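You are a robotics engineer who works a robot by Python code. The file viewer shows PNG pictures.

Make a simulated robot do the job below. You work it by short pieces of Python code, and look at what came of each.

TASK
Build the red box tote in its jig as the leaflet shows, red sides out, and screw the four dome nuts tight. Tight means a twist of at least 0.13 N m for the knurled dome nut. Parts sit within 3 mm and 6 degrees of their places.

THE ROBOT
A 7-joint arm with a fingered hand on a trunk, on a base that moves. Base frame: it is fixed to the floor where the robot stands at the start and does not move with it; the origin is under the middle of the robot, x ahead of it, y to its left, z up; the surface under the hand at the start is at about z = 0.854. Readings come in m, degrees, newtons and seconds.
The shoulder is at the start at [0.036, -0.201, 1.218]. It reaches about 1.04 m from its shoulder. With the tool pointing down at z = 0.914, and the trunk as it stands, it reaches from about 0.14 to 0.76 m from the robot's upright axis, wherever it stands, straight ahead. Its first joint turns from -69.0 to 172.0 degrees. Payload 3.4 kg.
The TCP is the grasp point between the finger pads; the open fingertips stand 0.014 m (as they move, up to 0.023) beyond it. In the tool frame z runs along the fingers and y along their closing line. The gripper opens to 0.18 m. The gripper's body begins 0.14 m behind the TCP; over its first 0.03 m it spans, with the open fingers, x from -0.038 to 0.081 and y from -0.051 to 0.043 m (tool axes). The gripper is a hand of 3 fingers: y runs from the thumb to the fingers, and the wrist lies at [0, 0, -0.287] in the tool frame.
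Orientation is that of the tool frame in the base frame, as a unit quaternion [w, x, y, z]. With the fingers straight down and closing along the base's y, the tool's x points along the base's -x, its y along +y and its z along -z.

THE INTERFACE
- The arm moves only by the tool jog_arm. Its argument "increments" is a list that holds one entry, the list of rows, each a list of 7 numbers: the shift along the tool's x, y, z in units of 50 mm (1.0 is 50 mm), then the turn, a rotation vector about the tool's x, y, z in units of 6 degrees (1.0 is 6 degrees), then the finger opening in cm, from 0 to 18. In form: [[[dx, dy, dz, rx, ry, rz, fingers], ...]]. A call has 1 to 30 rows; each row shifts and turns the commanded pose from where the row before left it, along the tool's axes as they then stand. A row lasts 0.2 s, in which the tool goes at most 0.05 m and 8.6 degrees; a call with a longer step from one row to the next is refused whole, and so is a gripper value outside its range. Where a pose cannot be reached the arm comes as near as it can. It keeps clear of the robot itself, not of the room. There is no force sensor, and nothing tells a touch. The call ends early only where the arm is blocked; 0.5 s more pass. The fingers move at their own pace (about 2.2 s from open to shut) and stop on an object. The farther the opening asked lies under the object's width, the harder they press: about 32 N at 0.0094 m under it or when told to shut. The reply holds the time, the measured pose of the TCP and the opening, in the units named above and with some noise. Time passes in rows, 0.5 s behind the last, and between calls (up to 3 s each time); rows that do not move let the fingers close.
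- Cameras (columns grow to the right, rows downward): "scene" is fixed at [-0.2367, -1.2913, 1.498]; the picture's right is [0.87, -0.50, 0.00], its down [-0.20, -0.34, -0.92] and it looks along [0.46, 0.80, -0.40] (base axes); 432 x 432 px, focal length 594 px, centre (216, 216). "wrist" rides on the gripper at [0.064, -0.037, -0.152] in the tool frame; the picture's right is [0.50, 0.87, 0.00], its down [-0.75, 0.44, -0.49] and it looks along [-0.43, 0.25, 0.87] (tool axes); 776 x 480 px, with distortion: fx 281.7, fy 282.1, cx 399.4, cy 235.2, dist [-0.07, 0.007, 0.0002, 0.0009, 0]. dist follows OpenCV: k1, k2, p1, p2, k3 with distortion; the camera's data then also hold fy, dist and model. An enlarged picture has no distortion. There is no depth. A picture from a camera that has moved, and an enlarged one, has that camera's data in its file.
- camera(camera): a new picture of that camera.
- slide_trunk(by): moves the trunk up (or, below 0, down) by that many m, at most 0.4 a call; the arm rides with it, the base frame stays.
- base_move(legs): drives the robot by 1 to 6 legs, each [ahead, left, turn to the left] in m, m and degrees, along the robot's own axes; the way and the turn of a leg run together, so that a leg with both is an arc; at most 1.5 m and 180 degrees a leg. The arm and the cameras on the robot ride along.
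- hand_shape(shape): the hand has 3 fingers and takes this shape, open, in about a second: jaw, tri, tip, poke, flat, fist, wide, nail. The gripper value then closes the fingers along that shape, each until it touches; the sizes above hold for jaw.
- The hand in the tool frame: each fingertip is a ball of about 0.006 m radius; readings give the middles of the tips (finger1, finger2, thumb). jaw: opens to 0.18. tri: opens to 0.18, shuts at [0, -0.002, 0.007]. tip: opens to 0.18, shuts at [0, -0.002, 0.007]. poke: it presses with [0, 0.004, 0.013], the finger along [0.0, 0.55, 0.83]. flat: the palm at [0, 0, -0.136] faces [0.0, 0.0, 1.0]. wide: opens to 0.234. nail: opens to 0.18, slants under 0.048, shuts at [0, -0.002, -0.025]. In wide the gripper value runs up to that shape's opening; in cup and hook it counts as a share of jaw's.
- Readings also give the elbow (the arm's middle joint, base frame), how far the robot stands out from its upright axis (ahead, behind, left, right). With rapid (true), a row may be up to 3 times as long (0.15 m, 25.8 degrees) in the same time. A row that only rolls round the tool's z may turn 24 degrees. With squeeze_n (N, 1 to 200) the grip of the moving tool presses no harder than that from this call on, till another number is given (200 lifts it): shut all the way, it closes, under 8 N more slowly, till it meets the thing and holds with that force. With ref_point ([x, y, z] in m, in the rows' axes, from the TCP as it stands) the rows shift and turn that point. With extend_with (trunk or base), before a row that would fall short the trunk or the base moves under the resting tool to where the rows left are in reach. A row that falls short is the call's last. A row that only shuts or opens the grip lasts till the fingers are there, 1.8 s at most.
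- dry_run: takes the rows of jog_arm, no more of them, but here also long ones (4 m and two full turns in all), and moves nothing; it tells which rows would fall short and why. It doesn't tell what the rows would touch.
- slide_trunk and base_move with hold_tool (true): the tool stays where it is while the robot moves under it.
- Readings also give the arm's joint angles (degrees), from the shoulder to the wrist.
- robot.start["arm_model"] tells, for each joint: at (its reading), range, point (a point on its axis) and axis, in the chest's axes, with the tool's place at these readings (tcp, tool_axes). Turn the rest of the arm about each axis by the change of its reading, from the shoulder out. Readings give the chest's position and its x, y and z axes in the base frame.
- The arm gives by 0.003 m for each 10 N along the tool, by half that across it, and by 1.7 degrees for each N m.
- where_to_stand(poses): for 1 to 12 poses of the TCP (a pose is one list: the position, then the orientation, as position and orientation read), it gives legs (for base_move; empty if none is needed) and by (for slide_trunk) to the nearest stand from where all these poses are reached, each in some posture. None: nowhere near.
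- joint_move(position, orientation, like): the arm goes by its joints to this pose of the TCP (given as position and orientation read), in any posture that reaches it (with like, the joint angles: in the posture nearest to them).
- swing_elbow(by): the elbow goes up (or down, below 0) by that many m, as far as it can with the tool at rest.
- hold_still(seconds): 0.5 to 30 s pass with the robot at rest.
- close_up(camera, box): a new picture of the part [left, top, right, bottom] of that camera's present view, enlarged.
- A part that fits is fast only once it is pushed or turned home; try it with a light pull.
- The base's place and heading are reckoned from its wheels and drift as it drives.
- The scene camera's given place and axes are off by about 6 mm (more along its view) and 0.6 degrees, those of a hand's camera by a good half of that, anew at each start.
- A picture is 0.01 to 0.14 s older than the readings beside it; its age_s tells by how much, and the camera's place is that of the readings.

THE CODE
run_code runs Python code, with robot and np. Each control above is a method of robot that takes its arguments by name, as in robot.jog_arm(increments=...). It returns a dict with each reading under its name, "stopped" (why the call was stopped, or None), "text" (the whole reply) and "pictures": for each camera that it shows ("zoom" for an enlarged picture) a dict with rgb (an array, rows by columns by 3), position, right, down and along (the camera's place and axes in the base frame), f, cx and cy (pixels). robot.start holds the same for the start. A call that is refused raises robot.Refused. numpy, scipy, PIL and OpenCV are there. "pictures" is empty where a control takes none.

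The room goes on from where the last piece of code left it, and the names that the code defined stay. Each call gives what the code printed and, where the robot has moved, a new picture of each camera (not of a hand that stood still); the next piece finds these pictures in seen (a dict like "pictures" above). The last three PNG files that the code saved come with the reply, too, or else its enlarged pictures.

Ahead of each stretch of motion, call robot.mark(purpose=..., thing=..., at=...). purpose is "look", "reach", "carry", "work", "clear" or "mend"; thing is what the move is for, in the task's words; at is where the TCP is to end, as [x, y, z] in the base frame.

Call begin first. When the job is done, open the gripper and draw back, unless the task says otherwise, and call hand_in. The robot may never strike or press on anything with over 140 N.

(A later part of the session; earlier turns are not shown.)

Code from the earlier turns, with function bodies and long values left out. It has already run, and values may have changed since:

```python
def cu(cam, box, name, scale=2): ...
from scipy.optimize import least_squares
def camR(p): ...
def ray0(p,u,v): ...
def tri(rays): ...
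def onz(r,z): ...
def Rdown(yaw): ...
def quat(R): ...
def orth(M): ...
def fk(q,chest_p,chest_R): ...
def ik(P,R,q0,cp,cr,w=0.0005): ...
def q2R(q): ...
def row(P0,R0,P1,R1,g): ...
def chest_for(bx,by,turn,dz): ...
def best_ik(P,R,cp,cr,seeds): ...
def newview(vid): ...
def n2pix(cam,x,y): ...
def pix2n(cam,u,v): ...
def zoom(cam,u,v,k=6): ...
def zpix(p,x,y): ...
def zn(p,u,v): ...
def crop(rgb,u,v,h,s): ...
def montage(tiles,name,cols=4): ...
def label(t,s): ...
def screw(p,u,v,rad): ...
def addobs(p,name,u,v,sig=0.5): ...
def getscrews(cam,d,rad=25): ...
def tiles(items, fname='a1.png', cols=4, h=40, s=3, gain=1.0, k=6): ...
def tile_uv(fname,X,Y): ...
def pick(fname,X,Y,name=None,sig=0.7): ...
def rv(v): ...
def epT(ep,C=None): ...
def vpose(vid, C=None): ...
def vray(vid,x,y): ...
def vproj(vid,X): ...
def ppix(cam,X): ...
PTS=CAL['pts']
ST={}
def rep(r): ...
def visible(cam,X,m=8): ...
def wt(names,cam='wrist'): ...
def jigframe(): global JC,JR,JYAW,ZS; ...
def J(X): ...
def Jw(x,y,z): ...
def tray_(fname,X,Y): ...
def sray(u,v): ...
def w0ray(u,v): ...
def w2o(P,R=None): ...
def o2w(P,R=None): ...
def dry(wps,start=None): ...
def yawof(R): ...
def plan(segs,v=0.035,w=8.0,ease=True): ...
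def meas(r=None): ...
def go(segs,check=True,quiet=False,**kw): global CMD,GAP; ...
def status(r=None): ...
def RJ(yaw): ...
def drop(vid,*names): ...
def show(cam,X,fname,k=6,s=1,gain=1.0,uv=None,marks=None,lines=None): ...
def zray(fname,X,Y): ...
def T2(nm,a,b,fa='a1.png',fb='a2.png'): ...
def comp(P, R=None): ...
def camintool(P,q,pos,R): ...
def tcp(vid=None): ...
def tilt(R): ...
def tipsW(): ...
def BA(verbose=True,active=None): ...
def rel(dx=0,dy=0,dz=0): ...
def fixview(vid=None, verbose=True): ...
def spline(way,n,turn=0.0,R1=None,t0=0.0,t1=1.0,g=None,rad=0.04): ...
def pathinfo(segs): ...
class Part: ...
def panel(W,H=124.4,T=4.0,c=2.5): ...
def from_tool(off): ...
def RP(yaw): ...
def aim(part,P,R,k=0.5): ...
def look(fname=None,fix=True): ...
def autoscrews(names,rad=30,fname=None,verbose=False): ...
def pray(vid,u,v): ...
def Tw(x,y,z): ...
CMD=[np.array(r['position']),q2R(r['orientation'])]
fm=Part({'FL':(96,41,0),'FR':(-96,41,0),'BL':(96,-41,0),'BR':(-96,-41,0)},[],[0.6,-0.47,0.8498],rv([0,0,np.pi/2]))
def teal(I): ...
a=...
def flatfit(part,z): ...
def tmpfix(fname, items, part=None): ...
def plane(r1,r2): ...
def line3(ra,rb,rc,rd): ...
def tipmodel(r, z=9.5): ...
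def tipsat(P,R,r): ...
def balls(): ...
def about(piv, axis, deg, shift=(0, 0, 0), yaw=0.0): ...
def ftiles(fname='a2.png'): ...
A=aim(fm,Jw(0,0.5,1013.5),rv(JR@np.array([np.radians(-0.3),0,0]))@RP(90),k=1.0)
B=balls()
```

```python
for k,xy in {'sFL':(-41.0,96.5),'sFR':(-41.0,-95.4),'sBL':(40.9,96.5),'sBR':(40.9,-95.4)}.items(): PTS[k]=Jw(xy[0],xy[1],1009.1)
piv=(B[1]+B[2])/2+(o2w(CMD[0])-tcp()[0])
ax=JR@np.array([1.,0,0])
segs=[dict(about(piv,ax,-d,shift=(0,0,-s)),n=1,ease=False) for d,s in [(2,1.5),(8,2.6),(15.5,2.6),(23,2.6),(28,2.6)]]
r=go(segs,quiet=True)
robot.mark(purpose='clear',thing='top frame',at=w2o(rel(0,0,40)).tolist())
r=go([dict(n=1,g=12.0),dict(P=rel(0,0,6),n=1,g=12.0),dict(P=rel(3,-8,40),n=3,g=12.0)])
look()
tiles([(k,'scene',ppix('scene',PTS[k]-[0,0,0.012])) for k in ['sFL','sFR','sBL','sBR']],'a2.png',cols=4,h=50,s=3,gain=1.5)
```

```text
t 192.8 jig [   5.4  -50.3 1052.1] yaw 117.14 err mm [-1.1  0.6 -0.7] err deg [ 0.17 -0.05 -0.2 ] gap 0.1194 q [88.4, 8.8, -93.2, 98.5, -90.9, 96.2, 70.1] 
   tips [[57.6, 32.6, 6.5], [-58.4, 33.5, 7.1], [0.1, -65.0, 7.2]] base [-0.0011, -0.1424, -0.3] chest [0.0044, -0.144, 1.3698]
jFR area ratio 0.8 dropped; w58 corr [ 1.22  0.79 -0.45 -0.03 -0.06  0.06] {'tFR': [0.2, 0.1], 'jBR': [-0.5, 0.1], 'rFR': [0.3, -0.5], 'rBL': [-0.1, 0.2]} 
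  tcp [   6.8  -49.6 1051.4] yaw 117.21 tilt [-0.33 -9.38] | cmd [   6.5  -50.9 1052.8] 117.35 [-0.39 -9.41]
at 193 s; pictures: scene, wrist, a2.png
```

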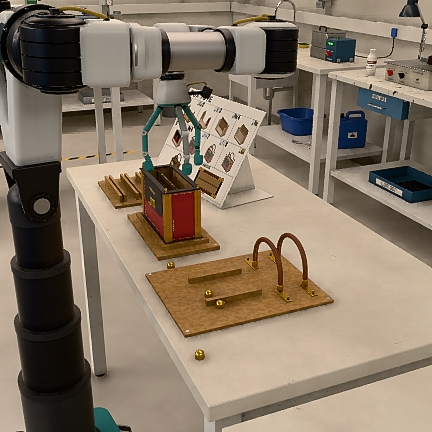

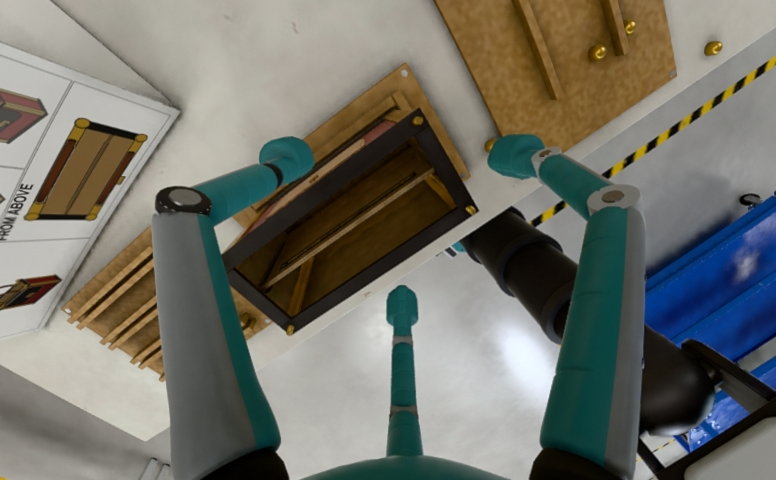

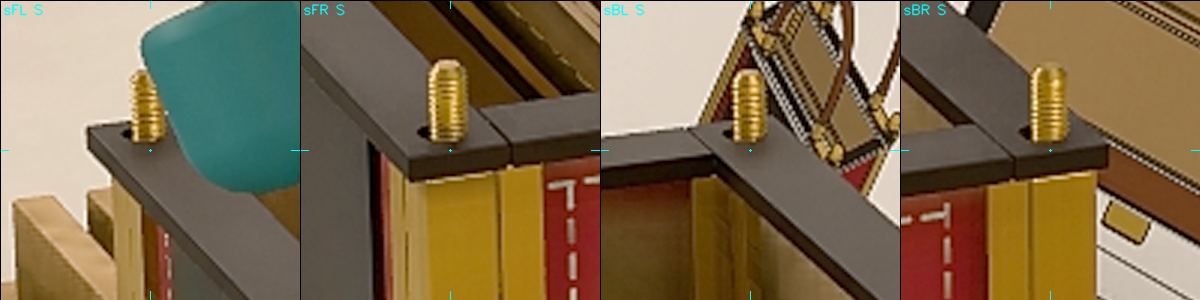

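```python
def onX(r,X):
    o,d=r;n=JR[:,0];P0=Jw(X,0,900);return o+d*np.dot(P0-o,n)/np.dot(d,n)
for uv in [(655,668),(657,612),(658,500),(641,385),(600,290),(550,232),(497,216),(452,245),(425,305)]:
    print('h2',uv,(J(onX(zray('a1.png',*uv),170.1))-[0,-329.9,854]).round(1))
for uv in [(433,715),(435,660),(436,550),(416,425),(374,325),(325,268),(278,256),(235,285),(211,350),(207,445),(206,497)]:
    print('h1',uv,(J(onX(zray('a1.png',*uv),110.1))-[0,-329.9,854]).round(1))
# overlay of a model arch
def arch(X,Y0,z0,a=63,zb=17,b=68,n=24): return [Jw(X,Y0+a*np.cos(t),z0+zb+b*np.sin(t)) for t in np.linspace(0,np.pi,n)]
L=[]
for X in (110.1,170.1):
    P=arch(X,-329.9,854);L+=list(zip(P[:-1],P[1:]))
show('scene',Jw(140,-330,900),'a3.png',k=4.5,s=2,gain=1.2,lines=L)
```

```text
h2 (655, 668) [170.1 -61.3   4.7]
h2 (657, 612) [170.1 -60.5  19.5]
h2 (658, 500) [170.1 -57.5  48.1]
h2 (641, 385) [170.1 -46.6  73.4]
h2 (600, 290) [170.1 -25.7  89.1]
h2 (550, 232) [170.1  -1.3  93.8]
h2 (497, 216) [170.1  24.2  87.1]
h2 (452, 245) [170.1  45.5  70. ]
h2 (425, 305) [170.1  57.6  47.9]
h1 (433, 715) [110.1 -61.    5. ]
h1 (435, 660) [110.1 -60.6  19.6]
h1 (436, 550) [110.1 -58.4  47.6]
h1 (416, 425) [110.1 -46.2  74.4]
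h1 (374, 325) [110.1 -24.1  90.2]
h1 (325, 268) [110.1   1.1  94. ]
h1 (278, 256) [110.1  25.1  86.6]
h1 (235, 285) [110.1  47.2  69.1]
h1 (211, 350) [110.1  59.   45.8]
h1 (207, 445) [110.1  59.4  18.8]
h1 (206, 497) [110.1  59.1   4.1]
at 193 s; pictures: a3.png
```

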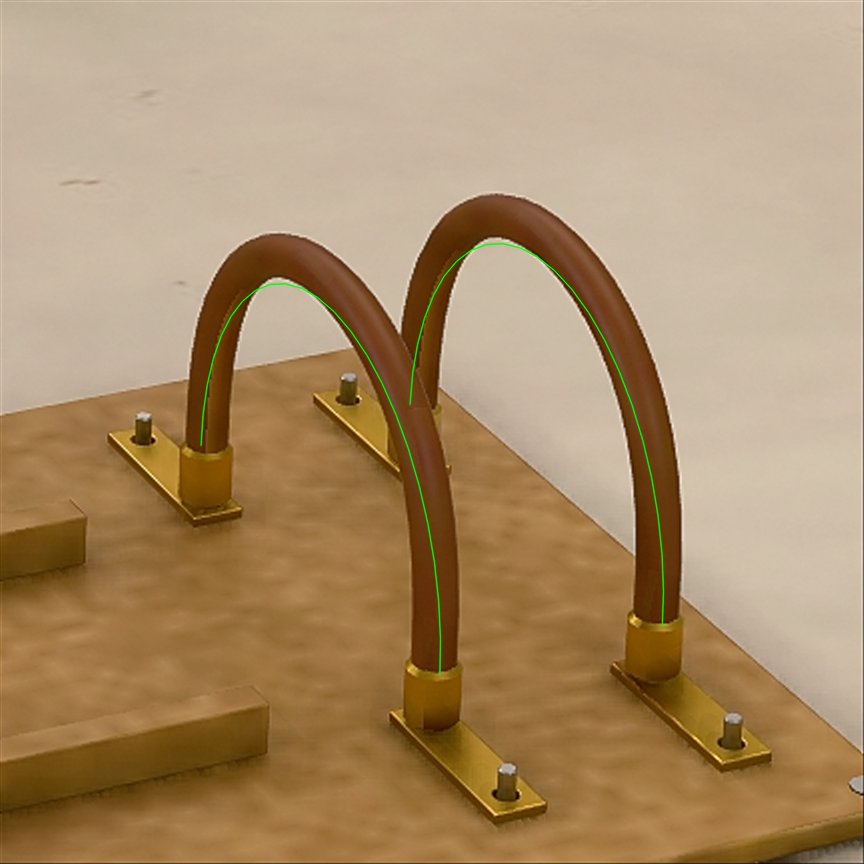

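```python
G=Jw(110.1-3.5-0.7,-329.9-0.3,956)
robot.mark(purpose='reach',thing='handle',at=w2o(G).tolist())
segs=spline([Jw(40,-140,1058),Jw(105.9,-330.2,1030),G],17,R1=RJ(90),t0=0,t1=0.65,g=lambda i:12.0 if i<2 else 5.5,rad=0.06)
r=go(segs)
look()
print([J(b).round(1) for b in balls()])
show('scene',Jw(110,-330,930),'a1.png',k=4.5,s=2,gain=1.2)
```

```text
t 196.7 jig [ 106.4 -329.6  955. ] yaw 90.01 err mm [ 0.5  0.6 -1. ] err deg [-0.   -0.    0.01] gap 0.0554 q [79.2, 56.9, -95.1, 109.3, -100.9, 78.7, 60.9] 
   tips [[29.3, 17.2, 7.2], [-28.6, 16.5, 7.8], [0.0, -34.3, 7.2]] base [-0.0011, -0.1424, -0.3] chest [0.0045, -0.1487, 1.3685]
jBR area ratio 0.78 dropped; jBL area ratio 0.8 dropped; w59 corr [ 0.12  0.88  0.26  0.02 -0.04  0.  ] {'tFL': [-0.3, -0.7], 'tFR': [0.1, 0.2], 'tBL': [-0.1, 0.2], 'jFR': [0.2, 0.4]} 
  tcp [ 106.9 -329.5  954.2] yaw 89.99 tilt [ 0.11 -0.  ] | cmd [ 105.9 -330.2  956. ] 90.0 [-0.  0.]
[array([  89.7, -358.8,  944.7]), array([  90.4, -300.9,  944. ]), array([ 141.2, -329.5,  944.8])]
at 197 s; pictures: scene, wrist, a1.png
```

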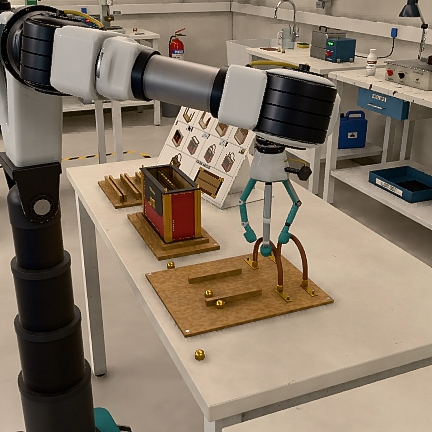

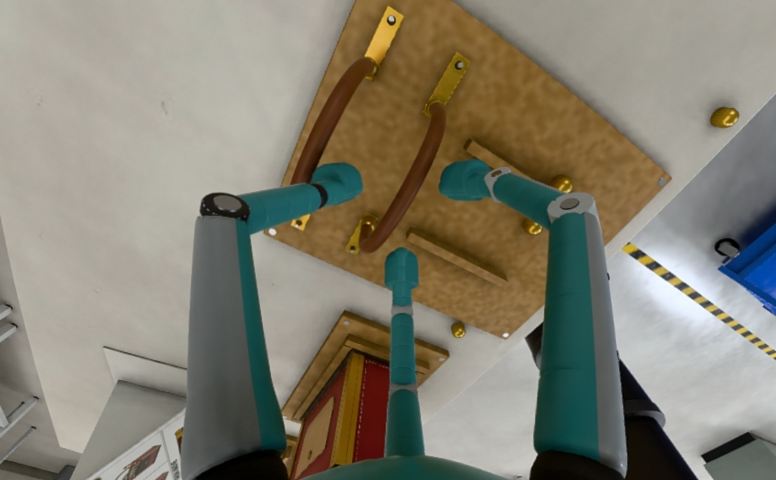

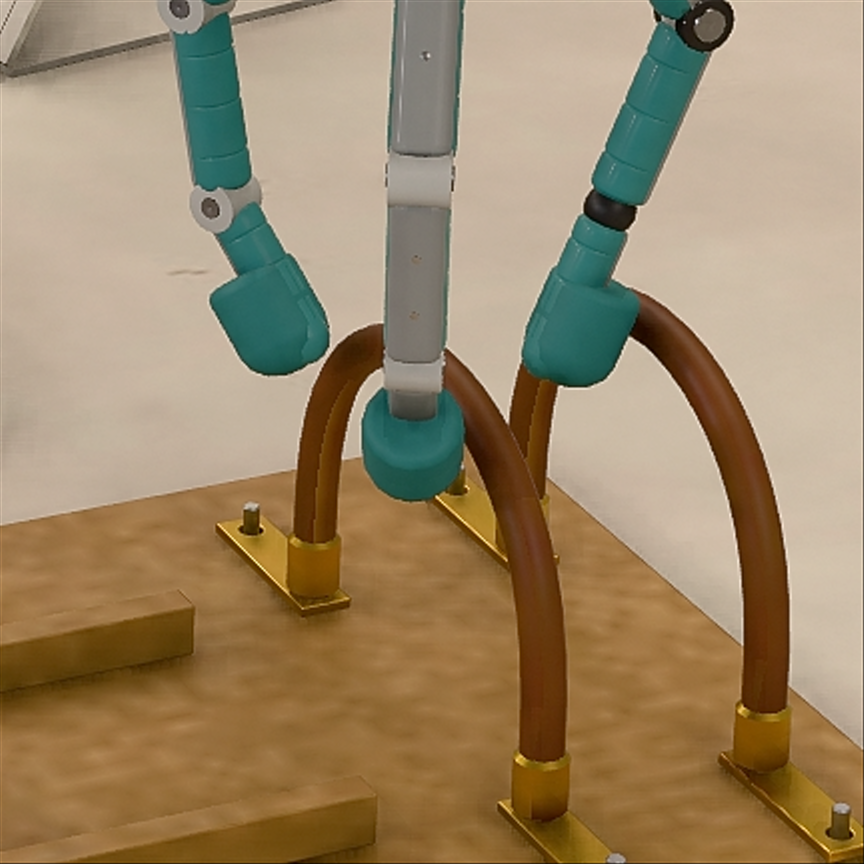

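```python
tiles([('R','wrist',(459,66)),('L','wrist',(353,246)),('R2','wrist',(391,20)),('Rin','wrist',(435,108))],'a2.png',cols=2,h=90,s=3,gain=1.2)
for k in ['p1L','p1R','p2L','p2R']: print(k,np.round(ppix('wrist',PTS[k]),1))
```

```text
p1L [351.8 251.6]
p1R [460.1  65.1]
p2L [296.6 226.1]
p2R [390.9  18.6]
at 197 s; pictures: a2.png
```

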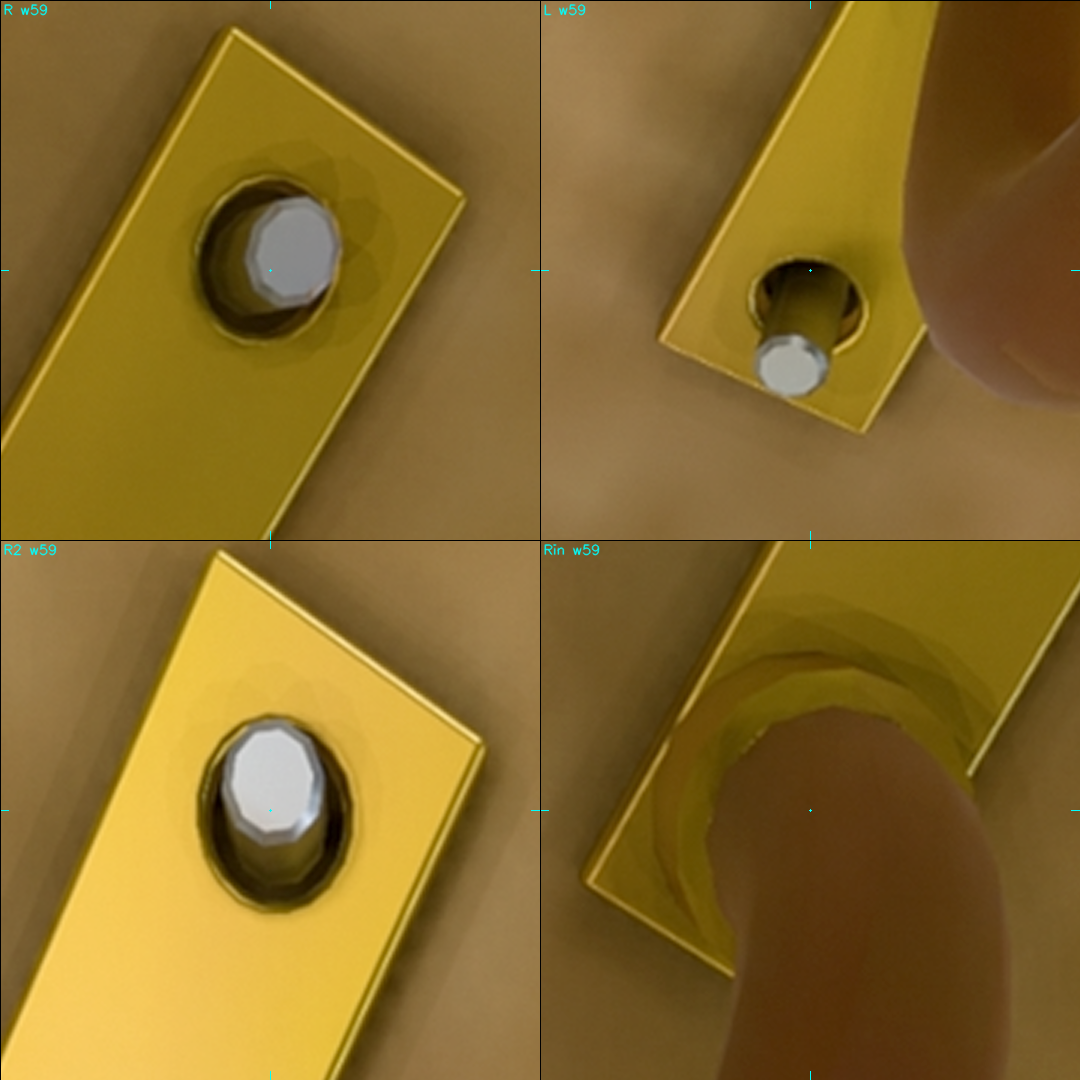

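```python
def tray2(fname,X,Y):
    n,p,u,v=tile_uv(fname,X,Y);return vray(p['vid'],*zn(p,u,v))
for nm,(X,Y) in dict(R=(267,260),L=(808,304),Ra=(233,29),Rb=(466,197),La=(659,340),Lb=(863,433),Rin=(585,880)).items():
    print(nm,(J(onz(tray2('a2.png',X,Y),Jw(0,0,856)[2]))-[110.1,-329.9,0]).round(2))
HM={'L':(96,0,0),'R':(-96,0,0),'oFL':(104,7,0),'oBL':(104,-7,0),'oFR':(-104,7,0),'oBR':(-104,-7,0),'top':(0,0,92)}
h1=Part(HM,[],Jw(110.1,-329.9,856),RP(90))
h2=Part(HM,[],Jw(170.1,-329.9,856),RP(90))
r=go([dict(P=rel(0,0,0.8),n=1,g=0.0),dict(n=6,g=0.0)],squeeze_n=15)
look()
h1.attach()
tiles([(k,c,ppix(c,h1.w(k))) for c,k in [('wrist','R'),('wrist','L'),('scene','R'),('scene','L')]],'a2.png',cols=4,h=50,s=3,gain=1.2)
print([J(b).round(1) for b in balls()])
```

```text
R [ -0.33 -96.29 856.  ]
L [ -0.19  96.37 856.  ]
Ra [   6.36 -102.93  856.  ]
Rb [  -6.98 -102.96  856.  ]
La [  6.47 103.05 856.  ]
Lb [ -6.95 103.05 856.  ]
Rin [  6.58 -52.47 856.  ]
t 200.6 jig [ 105.9 -329.9  955.8] yaw 90.01 err mm [-0.   0.3 -1. ] err deg [-0.   -0.    0.01] gap 0.0131 q [79.2, 57.0, -95.0, 109.3, -100.8, 78.7, 60.8] 
   tips [[4.8, 4.2, 4.9], [-6.2, 4.1, 6.0], [0.2, -12.6, 6.9]] base [-0.0011, -0.1424, -0.3] chest [0.0046, -0.1487, 1.3685]
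jBR area ratio 0.78 dropped; w60 corr [ 1.34 -0.28 -0.34 -0.   -0.07 -0.  ] {'tFL': [-0.3, -0.5], 'tFR': [0.1, -0.1], 'jFR': [0.1, 0.5]} 
  tcp [ 106.7 -330.3  954.4] yaw 89.99 tilt [0.06 0.  ] | cmd [ 105.9 -330.2  956.8] 90.0 [-0.  0.]
[array([ 102.5, -335.1,  947.2]), array([ 102.6, -324.1,  946.1]), array([ 119.3, -330.5,  945.2])]
at 201 s; pictures: scene, wrist, a2.png
```

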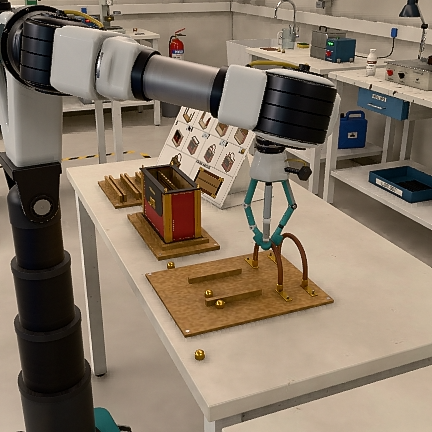

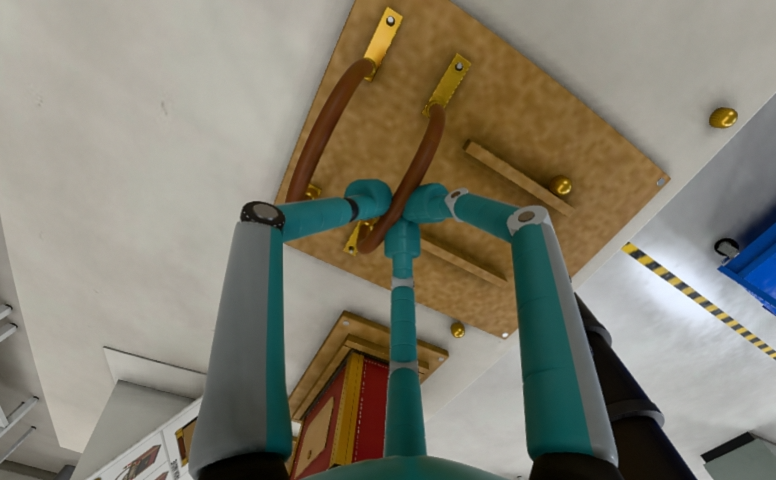

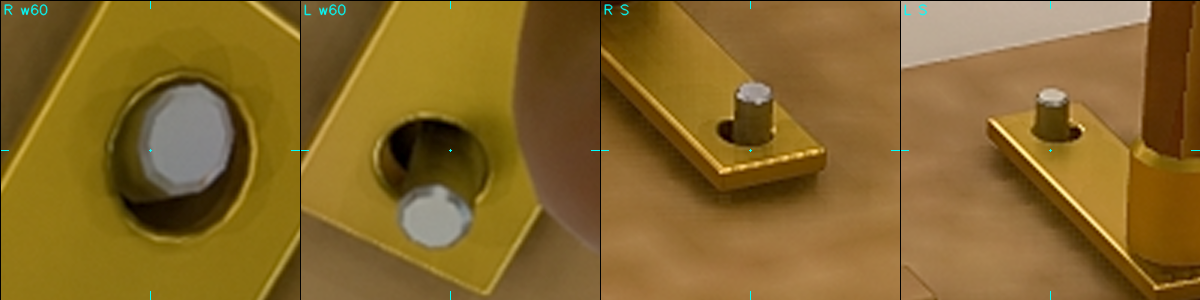

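```python
robot.mark(purpose='carry',thing='handle',at=w2o(Jw(-44.5,0.5,1099)).tolist())
r=go([dict(P=rel(0,0,14),n=3,ease=False),dict(P=rel(-4,3,45),n=3)])
look();h1.follow()
def htiles(h,fname='a2.png',extra=[],hh=70):
    tiles([(k,c,ppix(c,h.w(k))) for c,k in [('wrist','R'),('wrist','L'),('scene','R'),('scene','L')]]+extra,fname,cols=4,h=hh,s=2.2,gain=1.2)
htiles(h1)
```

```text
t 202.6 jig [ 102.  -326.6 1001.5] yaw 90.01 err mm [ 0.1  0.6 -0.3] err deg [-0.   -0.    0.01] gap 0.0143 q [82.5, 57.7, -92.4, 111.9, -97.5, 83.4, 61.8] 
   tips [[4.8, 4.2, 4.9], [-6.2, 4.1, 6.0], [0.2, -12.6, 6.9]] base [-0.0011, -0.1424, -0.3] chest [0.0046, -0.1487, 1.3685]
jBR area ratio 0.76 dropped; w61 corr [ 1.55  0.21  0.58  0.01 -0.04 -0.04] {'tFL': [-0.2, -0.7], 'tFR': [0.2, -0.0], 'jFR': [-0.4, 0.7], 'jBL': [0.1, -0.0]} 
  tcp [ 103.3 -326.1 1000.3] yaw 90.0 tilt [ 0.15 -0.05] | cmd [ 101.9 -327.2 1001.8] 90.0 [-0.  0.]
at 203 s; pictures: scene, wrist, a2.png
```

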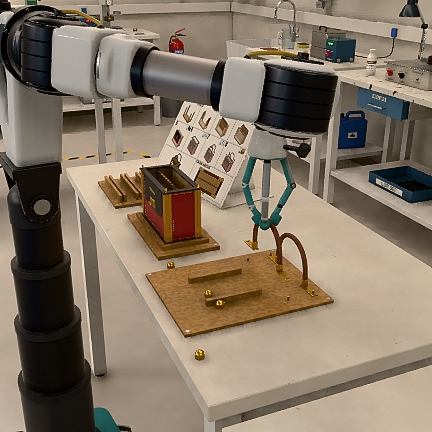

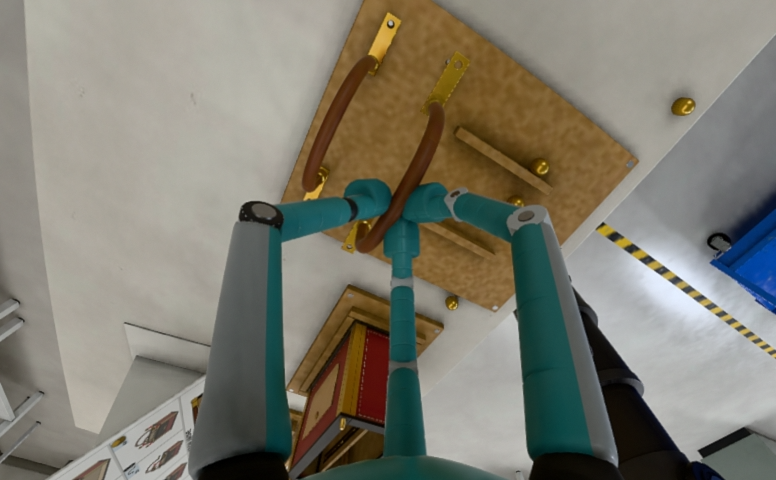

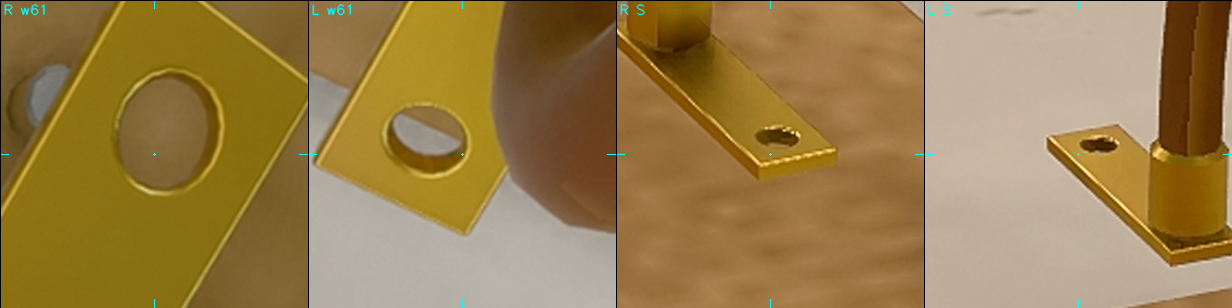

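```python
for h in (h1,h2):
    h.m.update({'oFL':(103,6.7,0),'oBL':(103,-6.7,0),'oFR':(-103,6.7,0),'oBR':(-103,-6.7,0),'L':(96.2,0,0),'R':(-96.2,0,0)})
def hfit(h,sp=(2.0,0.7,2.5)):
    # the arch's top stays between the pads; the turn is free
    Pm,Rm=tcp();t=np.array(ST['last']['fingertips']);yc=(t[2,1]+t[:2,1].mean())/2
    T0=h.w('top');P0,R0=h.P.copy(),h.R.copy()
    def f(x):
        h.R=rv(x[3:])@R0;h.P=T0+x[:3]-h.R@np.array(h.m['top'])/1000
        c=(h.w('top')-Pm)@Rm;d=x[:3]@Rm
        return np.concatenate([(np.array(vproj(o[0],h.w(o[1])))-o[2:4])/o[4] for o in h.obs]+[[d[0]*1000/sp[0],(c[1]-yc)*1000/sp[1],d[2]*1000/sp[2]]])
    q=least_squares(f,np.zeros(6),x_scale=1e-3);f(q.x);h.attach()
    print('res',q.fun.round(1),'\n moved',(q.x[:3]@JR*1000).round(1),np.degrees(q.x[3:]@JR).round(2),{k:J(h.w(k)).round(1).tolist() for k in ('L','R','top')})
h1.obs=[]
h1.pick('a2.png',168,132,'R');h1.pick('a2.png',425,139,'L');h1.pick('a2.png',778,136,'R');h1.pick('a2.png',1099,145,'L')
hfit(h1)
A=aim(h1,Jw(-41,0.55,1020),RP(90),k=0.7)
print(J(A['P']).round(1),yawof(A['R'])-JYAW,tilt(A['R']))
a=J(A['P'])
segs=spline([Jw(60,-290,1135),Jw(a[0],a[1]-25,1142),A['P']],20,R1=A['R'],t0=0,t1=0.7,rad=0.06)
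# lowest clearance of the leading foot over the tote
for s in segs[::2]: print(J(s['P']).round(0),end=' ')
```

```text
Traceback (most recent call last):
  File "code126", line 15, in <module>
    hfit(h1)
    ~~~~^^^^
  File "code126", line 11, in hfit
    q=least_squares(f,np.zeros(6),x_scale=1e-3);f(q.x);h.attach()
  File "code126", line 10, in f
    return np.concatenate([(np.array(vproj(o[0],h.w(o[1])))-o[2:4])/o[4] for o in h.obs]+[[d[0]*1000/sp[0],(c[1]-yc)*1000/sp[1],d[2]*1000/sp[2]]])
                                                ~~~^^^^^^
  File "code37", line 6, in w
    def w(s,k): return s.P+s.R@((s.m[k] if isinstance(k,str) else np.array(k,float))/1000)
                                ~~~~~~~~~~~~~~~~~~~~~~~~~~~~~~~~~~~~~~~~~~~~~~~~~~~~^~~~~
TypeError: unsupported operand type(s) for /: 'tuple' and 'int'
at 203 s; pictures: none, as the robot has not moved
```

```python
for h in (h1,h2):
    h.m={k:np.array(v,float) for k,v in h.m.items()}
h1.follow()
hfit(h1)
A=aim(h1,Jw(-41,0.55,1020),RP(90),k=0.7)
print(J(A['P']).round(1),yawof(A['R'])-JYAW,tilt(A['R']))
a=J(A['P'])
segs=spline([Jw(60,-290,1135),Jw(a[0],a[1]-25,1142),A['P']],20,R1=A['R'],t0=0,t1=0.7,rad=0.06)
for s in segs[::2]: print(J(s['P']).round(0),end=' ')
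```

```text
res [ 0.  0. -0.] 
 moved [0.8 0.  0. ] [0. 0. 0.] {'L': [107.7, -229.6, 901.8], 'R': [107.7, -422.0, 902.0], 'top': [107.6, -325.8, 993.9]}
[ -46.2   -0.6 1119.4] 89.99031034423723 [-0.05  0.03]
[ 100. -326. 1007.] [  91. -317. 1037.] [  75. -304. 1086.] [  56. -275. 1125.] [  36. -229. 1137.] [  16. -180. 1138.] [  -4. -132. 1139.] [ -23.  -83. 1140.] [ -41.  -33. 1137.] [ -46.   -4. 1123.]
at 203 s; pictures: none, as the robot has not moved
```

```python
h1.pick('a2.png',168,132,'R');h1.pick('a2.png',425,139,'L');h1.pick('a2.png',778,136,'R');h1.pick('a2.png',1099,145,'L')
hfit(h1)
A=aim(h1,Jw(-41,0.55,1020),RP(90),k=0.7)
print(J(A['P']).round(1),yawof(A['R'])-JYAW,tilt(A['R']))
```

```text
res [-0.  -0.4 -0.5  0.  -0.7  0.1 -1.   0.2 -0.1  0.  -1. ] 
 moved [-0.   0.3  2.4] [-0.67 -0.7  -0.88] {'L': [110.3, -230.5, 903.2], 'R': [107.4, -422.8, 905.6], 'top': [107.6, -325.5, 996.3]}
[ -46.2   -0.9 1117.1] 90.8644029951365 [-0.75  0.7 ]
at 203 s; pictures: none, as the robot has not moved
```

```python
a=J(A['P'])
segs=spline([Jw(60,-290,1130),Jw(a[0],a[1]-25,1137),A['P']],19,R1=A['R'],t0=0,t1=0.7,rad=0.06)
r=go(segs)
look();h1.follow()
htiles(h1,extra=wt(['sFL','sFR','sBL','sBR']))
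```

```text
t 207.0 jig [ -46.5   -0.1 1117.3] yaw 91.06 err mm [-0.3  0.8  0.2] err deg [-0.01 -0.14  0.19] gap 0.0139 q [94.6, 6.9, -88.7, 104.7, -85.0, 89.8, 104.1] 
   tips [[4.8, 4.2, 4.9], [-6.2, 4.1, 6.0], [0.2, -12.6, 6.9]] base [-0.0011, -0.1424, -0.3] chest [0.005, -0.1437, 1.3678]
jFR area ratio 0.79 dropped; w62 corr [ 2.32 -0.33 -0.48 -0.1  -0.09 -0.02] {'tFL': [0.1, -0.0], 'rFR': [-0.9, 0.0], 'rFL': [0.6, -0.3]} 
  tcp [ -45.4   -0.4 1116.3] yaw 90.94 tilt [-0.57  0.76] | cmd [ -46.2   -0.9 1117.1] 90.86 [-0.75  0.7 ]
at 207 s; pictures: scene, wrist, a2.png
```

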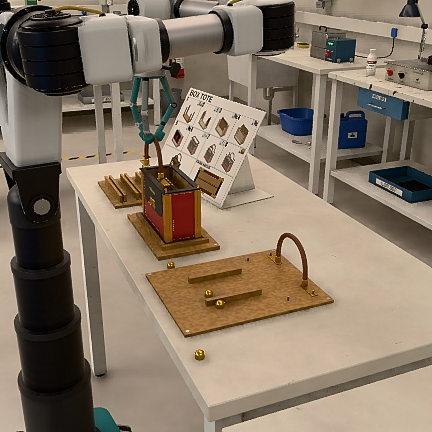

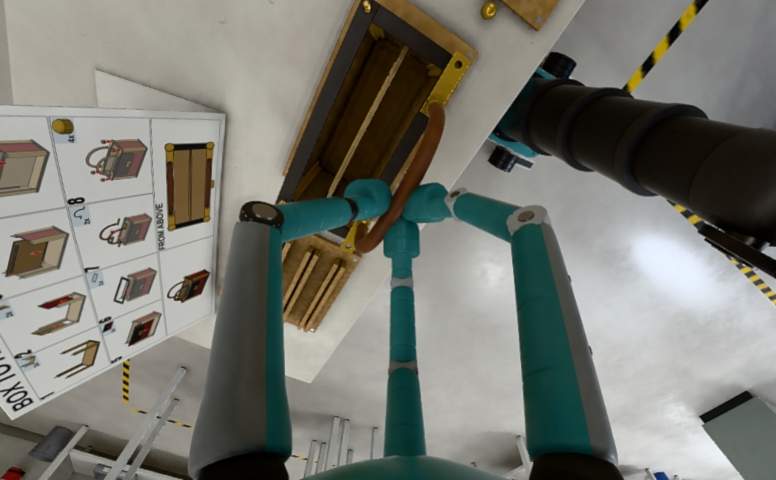

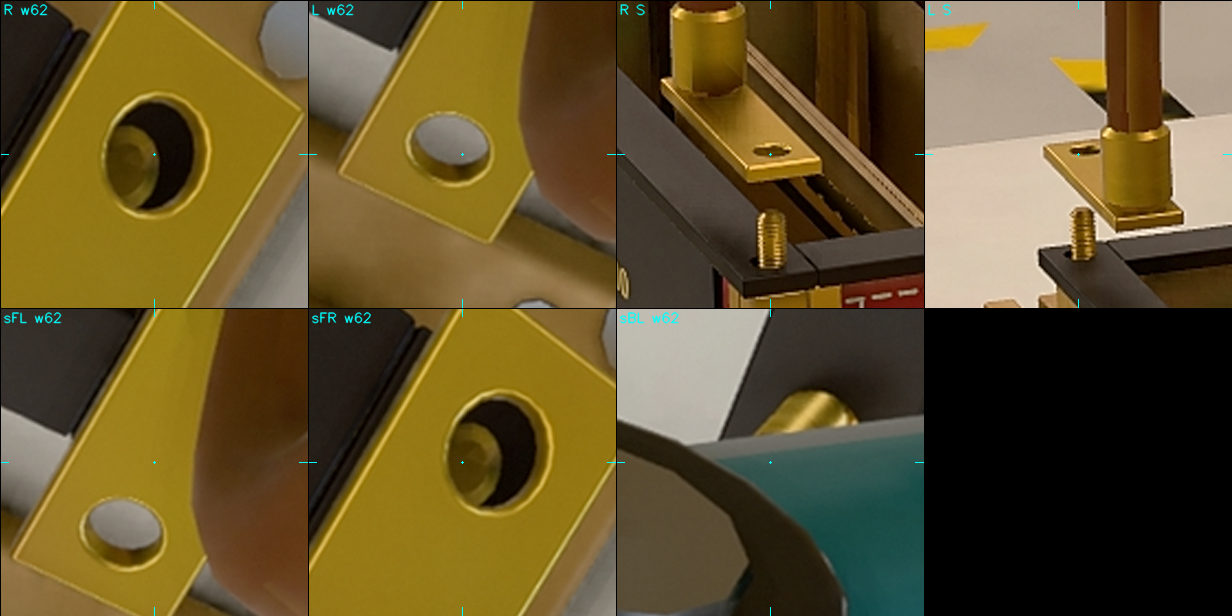

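```python
tmpfix('a2.png',[(463,465,'sFR')])
h1.obs=[]
h1.pick('a2.png',156,153,'R');h1.pick('a2.png',449,149,'L');h1.pick('a2.png',771,150,'R');h1.pick('a2.png',1085,150,'L')
hfit(h1)
for k,(X,Y) in {'sFR':(770,212),'sFL':(1083,210)}.items():
    rr=tray2('a2.png',X,Y);S=PTS[k];d=np.cross(rr[1],[0,0,1.]);d/=np.linalg.norm(d)
    print(k,'sideways off mm',np.dot(rr[0]-S,d)*1000)
```

```text
w62 corr [ 2.52 -0.49 -0.58 -0.08 -0.06 -0.02] {'tFL': [0.1, 0.2], 'rFR': [-1.0, 0.2], 'rFL': [0.7, -0.4], 'sFR': [-0.2, -0.4]} 
  tcp [ -45.3   -0.5 1116.2] yaw 90.94 tilt [-0.6   0.78] | cmd [ -46.2   -0.9 1117.1] 90.86 [-0.75  0.7 ]
res [ 0.2 -0.3 -0.5  0.5 -0.1  0.2 -0.4  1.  -0.   0.  -0.2] 
 moved [0.1 0.1 0.5] [-0.11 -0.35 -0.34] {'L': [-40.0, 96.6, 1020.7], 'R': [-40.9, -95.8, 1020.8], 'top': [-41.1, 0.4, 1112.8]}
sFR sideways off mm -0.22830220393726347
sFL sideways off mm 0.1769701800539647
at 207 s; pictures: none, as the robot has not moved
```

```python
A=aim(h1,Jw(-41,0.55,1015),RP(90),k=1.0)
print(J(A['P']).round(1),yawof(A['R'])-JYAW,tilt(A['R']))
r=go([dict(P=A['P'],R=A['R'],n=2),dict(P=A['P']-[0,0,0.008],n=3,ease=False),dict(P=A['P']-[0,0,0.0145],n=2,ease=False)])
look();h1.follow()
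htiles(h1)
```

```text
[ -46.    -0.8 1111.3] 91.12293058685727 [-1.19  0.71]
t 208.7 jig [ -46.4   -0.4 1098.1] yaw 90.89 err mm [-0.3  0.4  1.3] err deg [ 0.33  0.03 -0.23] gap 0.0139 q [92.9, 7.2, -90.0, 104.7, -86.6, 88.4, 103.8] 
   tips [[4.8, 4.2, 4.9], [-6.2, 4.1, 6.0], [0.2, -12.6, 6.9]] base [-0.0011, -0.1424, -0.3] chest [0.0048, -0.144, 1.3679]
jFR area ratio 0.81 dropped; rBR area ratio 0.09 dropped; w63 corr [ 1.29 -0.11 -0.83 -0.03 -0.07 -0.03] {'tFL': [-0.0, 0.1], 'rFR': [-0.3, -0.3], 'rFL': [0.2, 0.0]} 
  tcp [ -45.2    0.2 1097.4] yaw 90.93 tilt [-1.14  1.04] | cmd [ -46.    -0.8 1096.8] 91.12 [-1.19  0.71]
at 209 s; pictures: scene, wrist, a2.png
```

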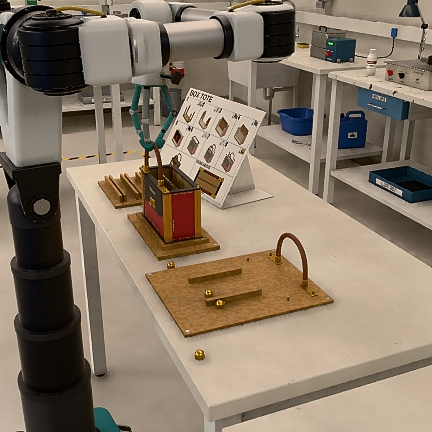

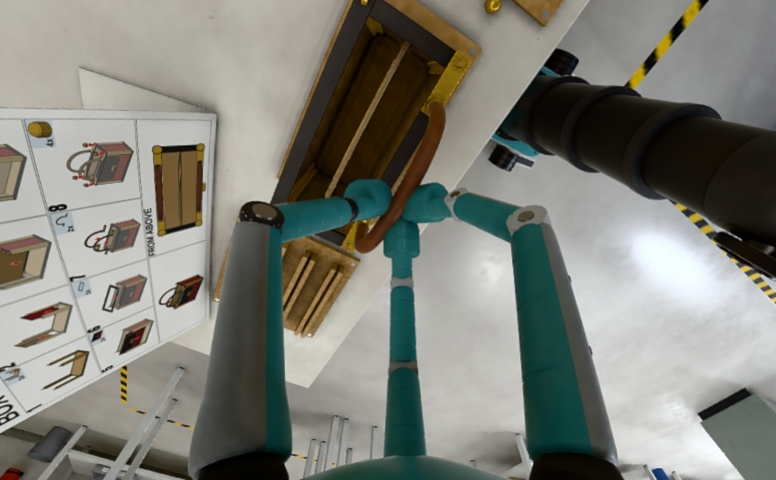

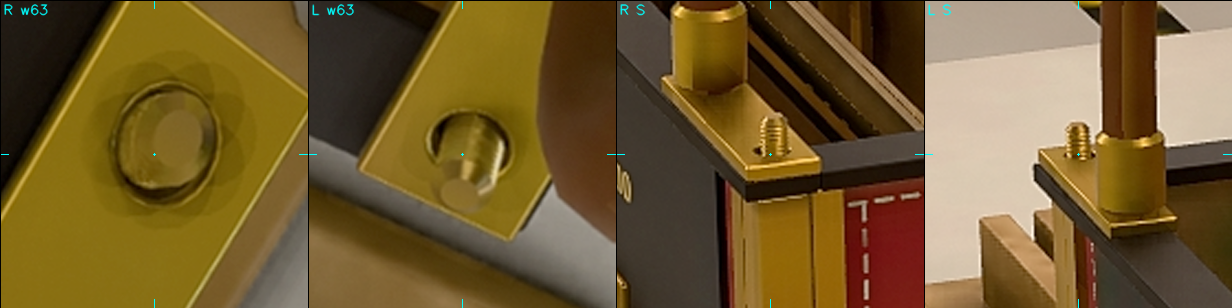

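```python
robot.mark(purpose='clear',thing='handle',at=w2o(rel(0,0,30)).tolist())
r=go([dict(n=1,g=5.5)],quiet=True)
G=Jw(170.1-3.9-0.7,-329.9-0.3,957)
robot.mark(purpose='reach',thing='handle',at=w2o(G).tolist())
segs=spline([rel(0,0,48),Jw(165.5,-330.2,1075),G],21,R1=RJ(90),t0=0.1,t1=0.65,g=5.5,rad=0.09)
for s in segs[:8]: print(J(s['P']).round(0),end=' ')
segs=[dict(P=rel(0,0,8),n=1,ease=False),dict(P=rel(0,0,22),n=1,ease=False)]
_c=[CMD[0].copy(),CMD[1].copy()];CMD=[w2o(rel(0,0,22)),CMD[1]]
segs+=spline([rel(15,-15,25),Jw(165.5,-330.2,1075),G],18,R1=RJ(90),t0=0.1,t1=0.65,g=5.5,rad=0.09)
CMD=_c
r=go(segs)
look()
print([J(b).round(1) for b in balls()])
show('scene',Jw(0,0,1030),'a1.png',k=4.5,s=2,gain=1.2)
```

```text
[ -46.   -1. 1103.] [ -45.   -2. 1116.] [ -36.  -16. 1130.] [ -21.  -40. 1134.] [  -6.  -64. 1131.] [  10.  -87. 1127.] [  25. -111. 1121.] [  40. -135. 1116.] t 214.8 jig [ 165.1 -327.6  956.9] yaw 90.09 err mm [-0.4  2.6 -0.1] err deg [0.15 0.17 0.09] gap 0.055 q [79.6, 52.7, -93.9, 97.9, -98.3, 78.7, 53.3] 
   tips [[28.8, 17.6, 6.7], [-27.9, 15.7, 6.8], [0.5, -33.4, 7.3]] base [-0.0011, -0.1424, -0.3] chest [0.0045, -0.148, 1.3699]
jBR area ratio 0.07 dropped; w64 corr [ 0.91 -1.16 -1.07 -0.    0.01 -0.01] {'tFL': [-0.2, -0.0], 'tFR': [-0.0, 0.1], 'tBL': [0.5, -0.5], 'tBR': [-0.3, -0.1], 'jFR': [0.1, 0.3], 'jBL': [-0.0, 0.2]} 
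  tcp [ 166.8 -328.   956. ] yaw 90.1 tilt [-0.05  0.15] | cmd [ 165.5 -330.2  957. ] 90.0 [ 0. -0.]
[array([ 149.2, -356.8,  947. ]), array([ 151. , -300.1,  947. ]), array([ 200.2, -328.4,  946.4])]
at 215 s; pictures: scene, wrist, a1.png
```

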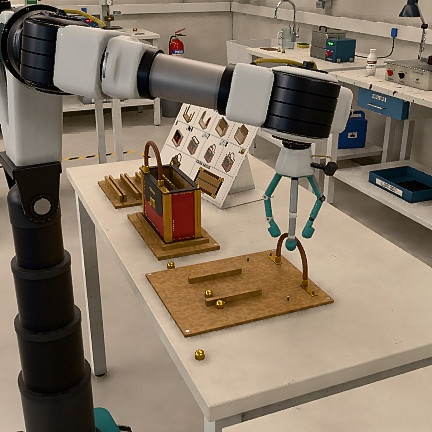

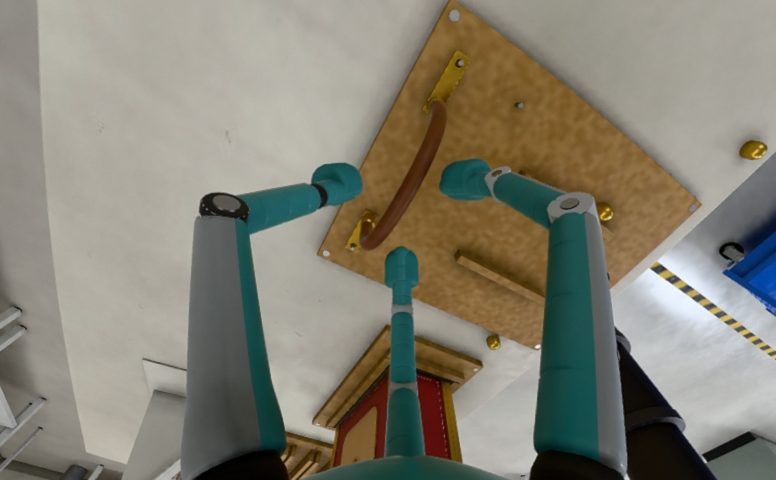

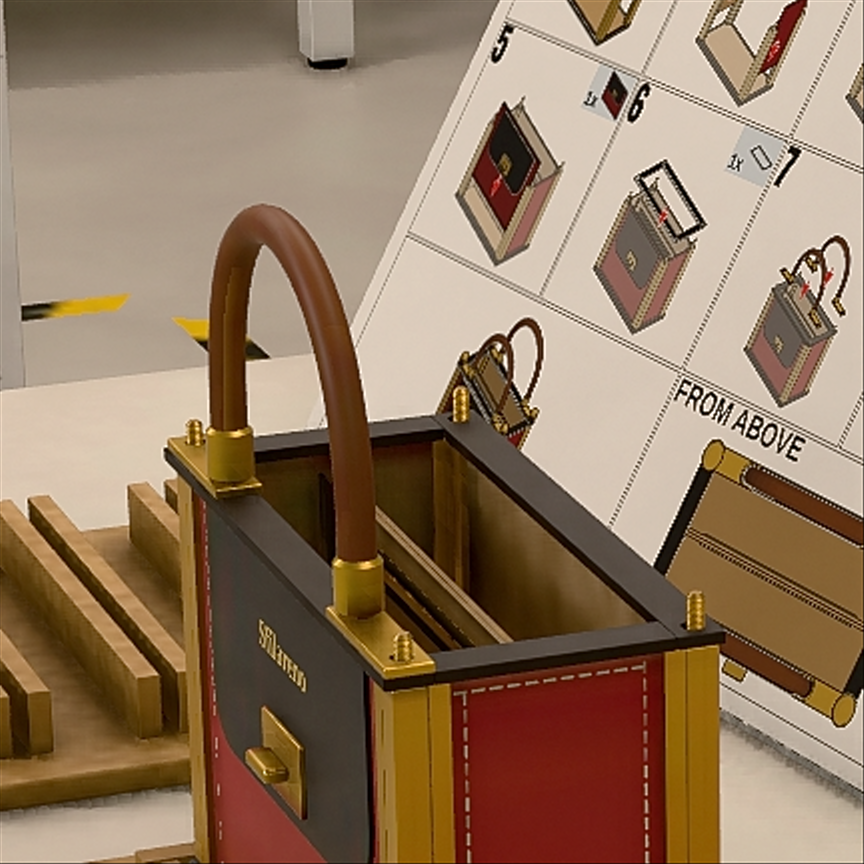

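```python
r=go([dict(P=rel(0,-1.3,-0.6),n=1,g=0.0),dict(n=5,g=0.0)],squeeze_n=15)
robot.mark(purpose='carry',thing='handle',at=w2o(Jw(37,0.5,1097)).tolist())
r=go([dict(P=rel(0,0,14),n=3,ease=False),dict(P=rel(-2,3,45),n=3)])
look();h2.Pi,h2.Ri=h1.Pi.copy(),h1.Ri.copy();h2.follow()
htiles(h2)
```

```text
t 216.5 jig [ 165.8 -329.7  957.1] yaw 90.09 err mm [0.3 1.8 0.7] err deg [0.16 0.01 0.09] gap 0.0135 q [79.6, 52.9, -93.9, 97.9, -98.3, 78.7, 53.1] 
   tips [[10.7, 7.1, 7.3], [-10.8, 7.2, 7.5], [-0.4, -13.9, 6.8]] base [-0.0011, -0.1424, -0.3] chest [0.0044, -0.148, 1.3699]
t 218.4 jig [ 163.7 -326.9 1000.7] yaw 90.09 err mm [ 0.2  1.6 -0.7] err deg [0.16 0.01 0.09] gap 0.0143 q [84.0, 53.6, -93.3, 100.1, -95.2, 82.5, 54.0] 
   tips [[5.1, 4.7, 5.1], [-5.1, 4.2, 4.5], [-0.4, -13.9, 6.8]] base [-0.0011, -0.1424, -0.3] chest [0.0052, -0.147, 1.3687]
w65 corr [ 1.59 -0.1   0.42 -0.01  0.08 -0.05] {'tFR': [0.2, 0.2], 'tBL': [0.3, -0.5], 'tBR': [-0.4, -0.0], 'jFR': [-0.1, 0.6], 'jBL': [-0.0, -0.2]} 
  tcp [ 165.2 -326.6 1000.2] yaw 90.09 tilt [0.   0.16] | cmd [ 163.5 -328.5 1001.4] 90.0 [ 0. -0.]
at 218 s; pictures: scene, wrist, a2.png
```

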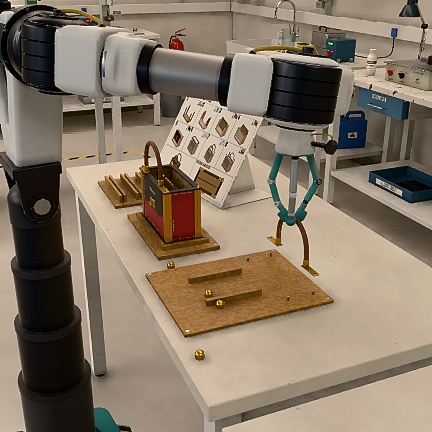

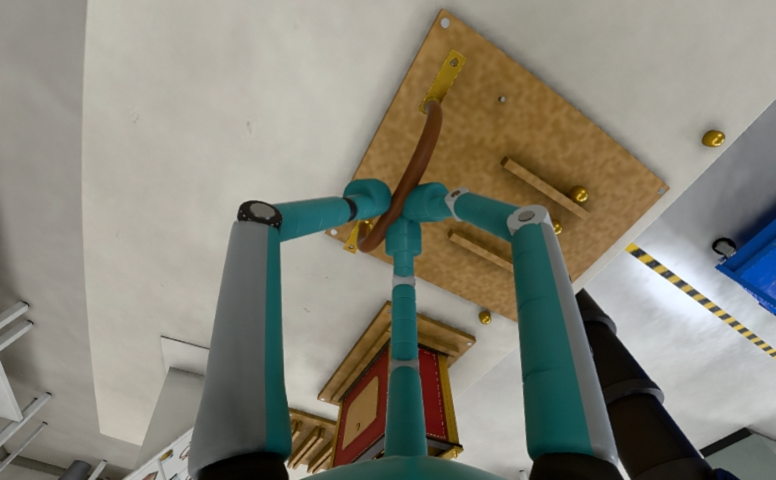

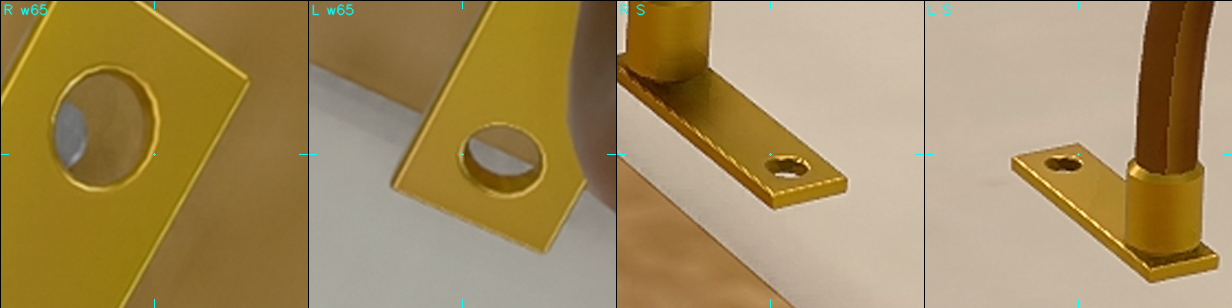

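```python
h2.pick('a2.png',105,128,'R');h2.pick('a2.png',503,160,'L');h2.pick('a2.png',788,166,'R');h2.pick('a2.png',1062,163,'L')
hfit(h2)
A=aim(h2,Jw(40.9,0.55,1019),RP(90),k=0.5)
a=J(A['P']);print(a.round(1),yawof(A['R'])-JYAW,tilt(A['R']))
segs=spline([Jw(130,-290,1130),Jw(a[0],a[1]-25,1137),A['P']],18,R1=A['R'],t0=0,t1=0.7,rad=0.06)
r=go(segs)
look();h2.follow()
htiles(h2,extra=wt(['sFL','sFR','sBL','sBR']))
```

```text
res [ 0.  -0.6 -0.5  0.7 -1.  -0.  -0.4  1.   0.3 -0.   0.9] 
 moved [ 0.5 -0.6 -2.2] [0.37 0.35 1.92] {'L': [169.7, -230.7, 902.2], 'R': [172.4, -423.1, 903.1], 'top': [170.0, -326.5, 994.6]}
[  35.4   -0.5 1117.2] 89.24147305918169 [-0.67  0.34]
t 222.5 jig [  35.7    0.9 1117. ] yaw 89.59 err mm [ 0.3  1.5 -0.2] err deg [0.18 0.25 0.35] gap 0.0142 q [94.4, 9.5, -89.0, 93.9, -85.1, 91.0, 92.2] 
   tips [[4.9, 3.0, 4.7], [-5.1, 4.2, 4.5], [0.0, -14.2, 5.9]] base [-0.0011, -0.1424, -0.3] chest [0.0065, -0.1444, 1.3642]
jFR area ratio 0.79 dropped; rFL area ratio 0.8 dropped; w66 corr [ 0.08  0.08  0.42 -0.    0.01 -0.02] {'tFL': [0.2, 0.2], 'jBR': [-0.1, -0.1]} 
  tcp [  35.6    0.7 1116.4] yaw 89.58 tilt [-0.79  0.5 ] | cmd [  35.4   -0.5 1117.2] 89.24 [-0.67  0.34]
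at 223 s; pictures: scene, wrist, a2.png
```

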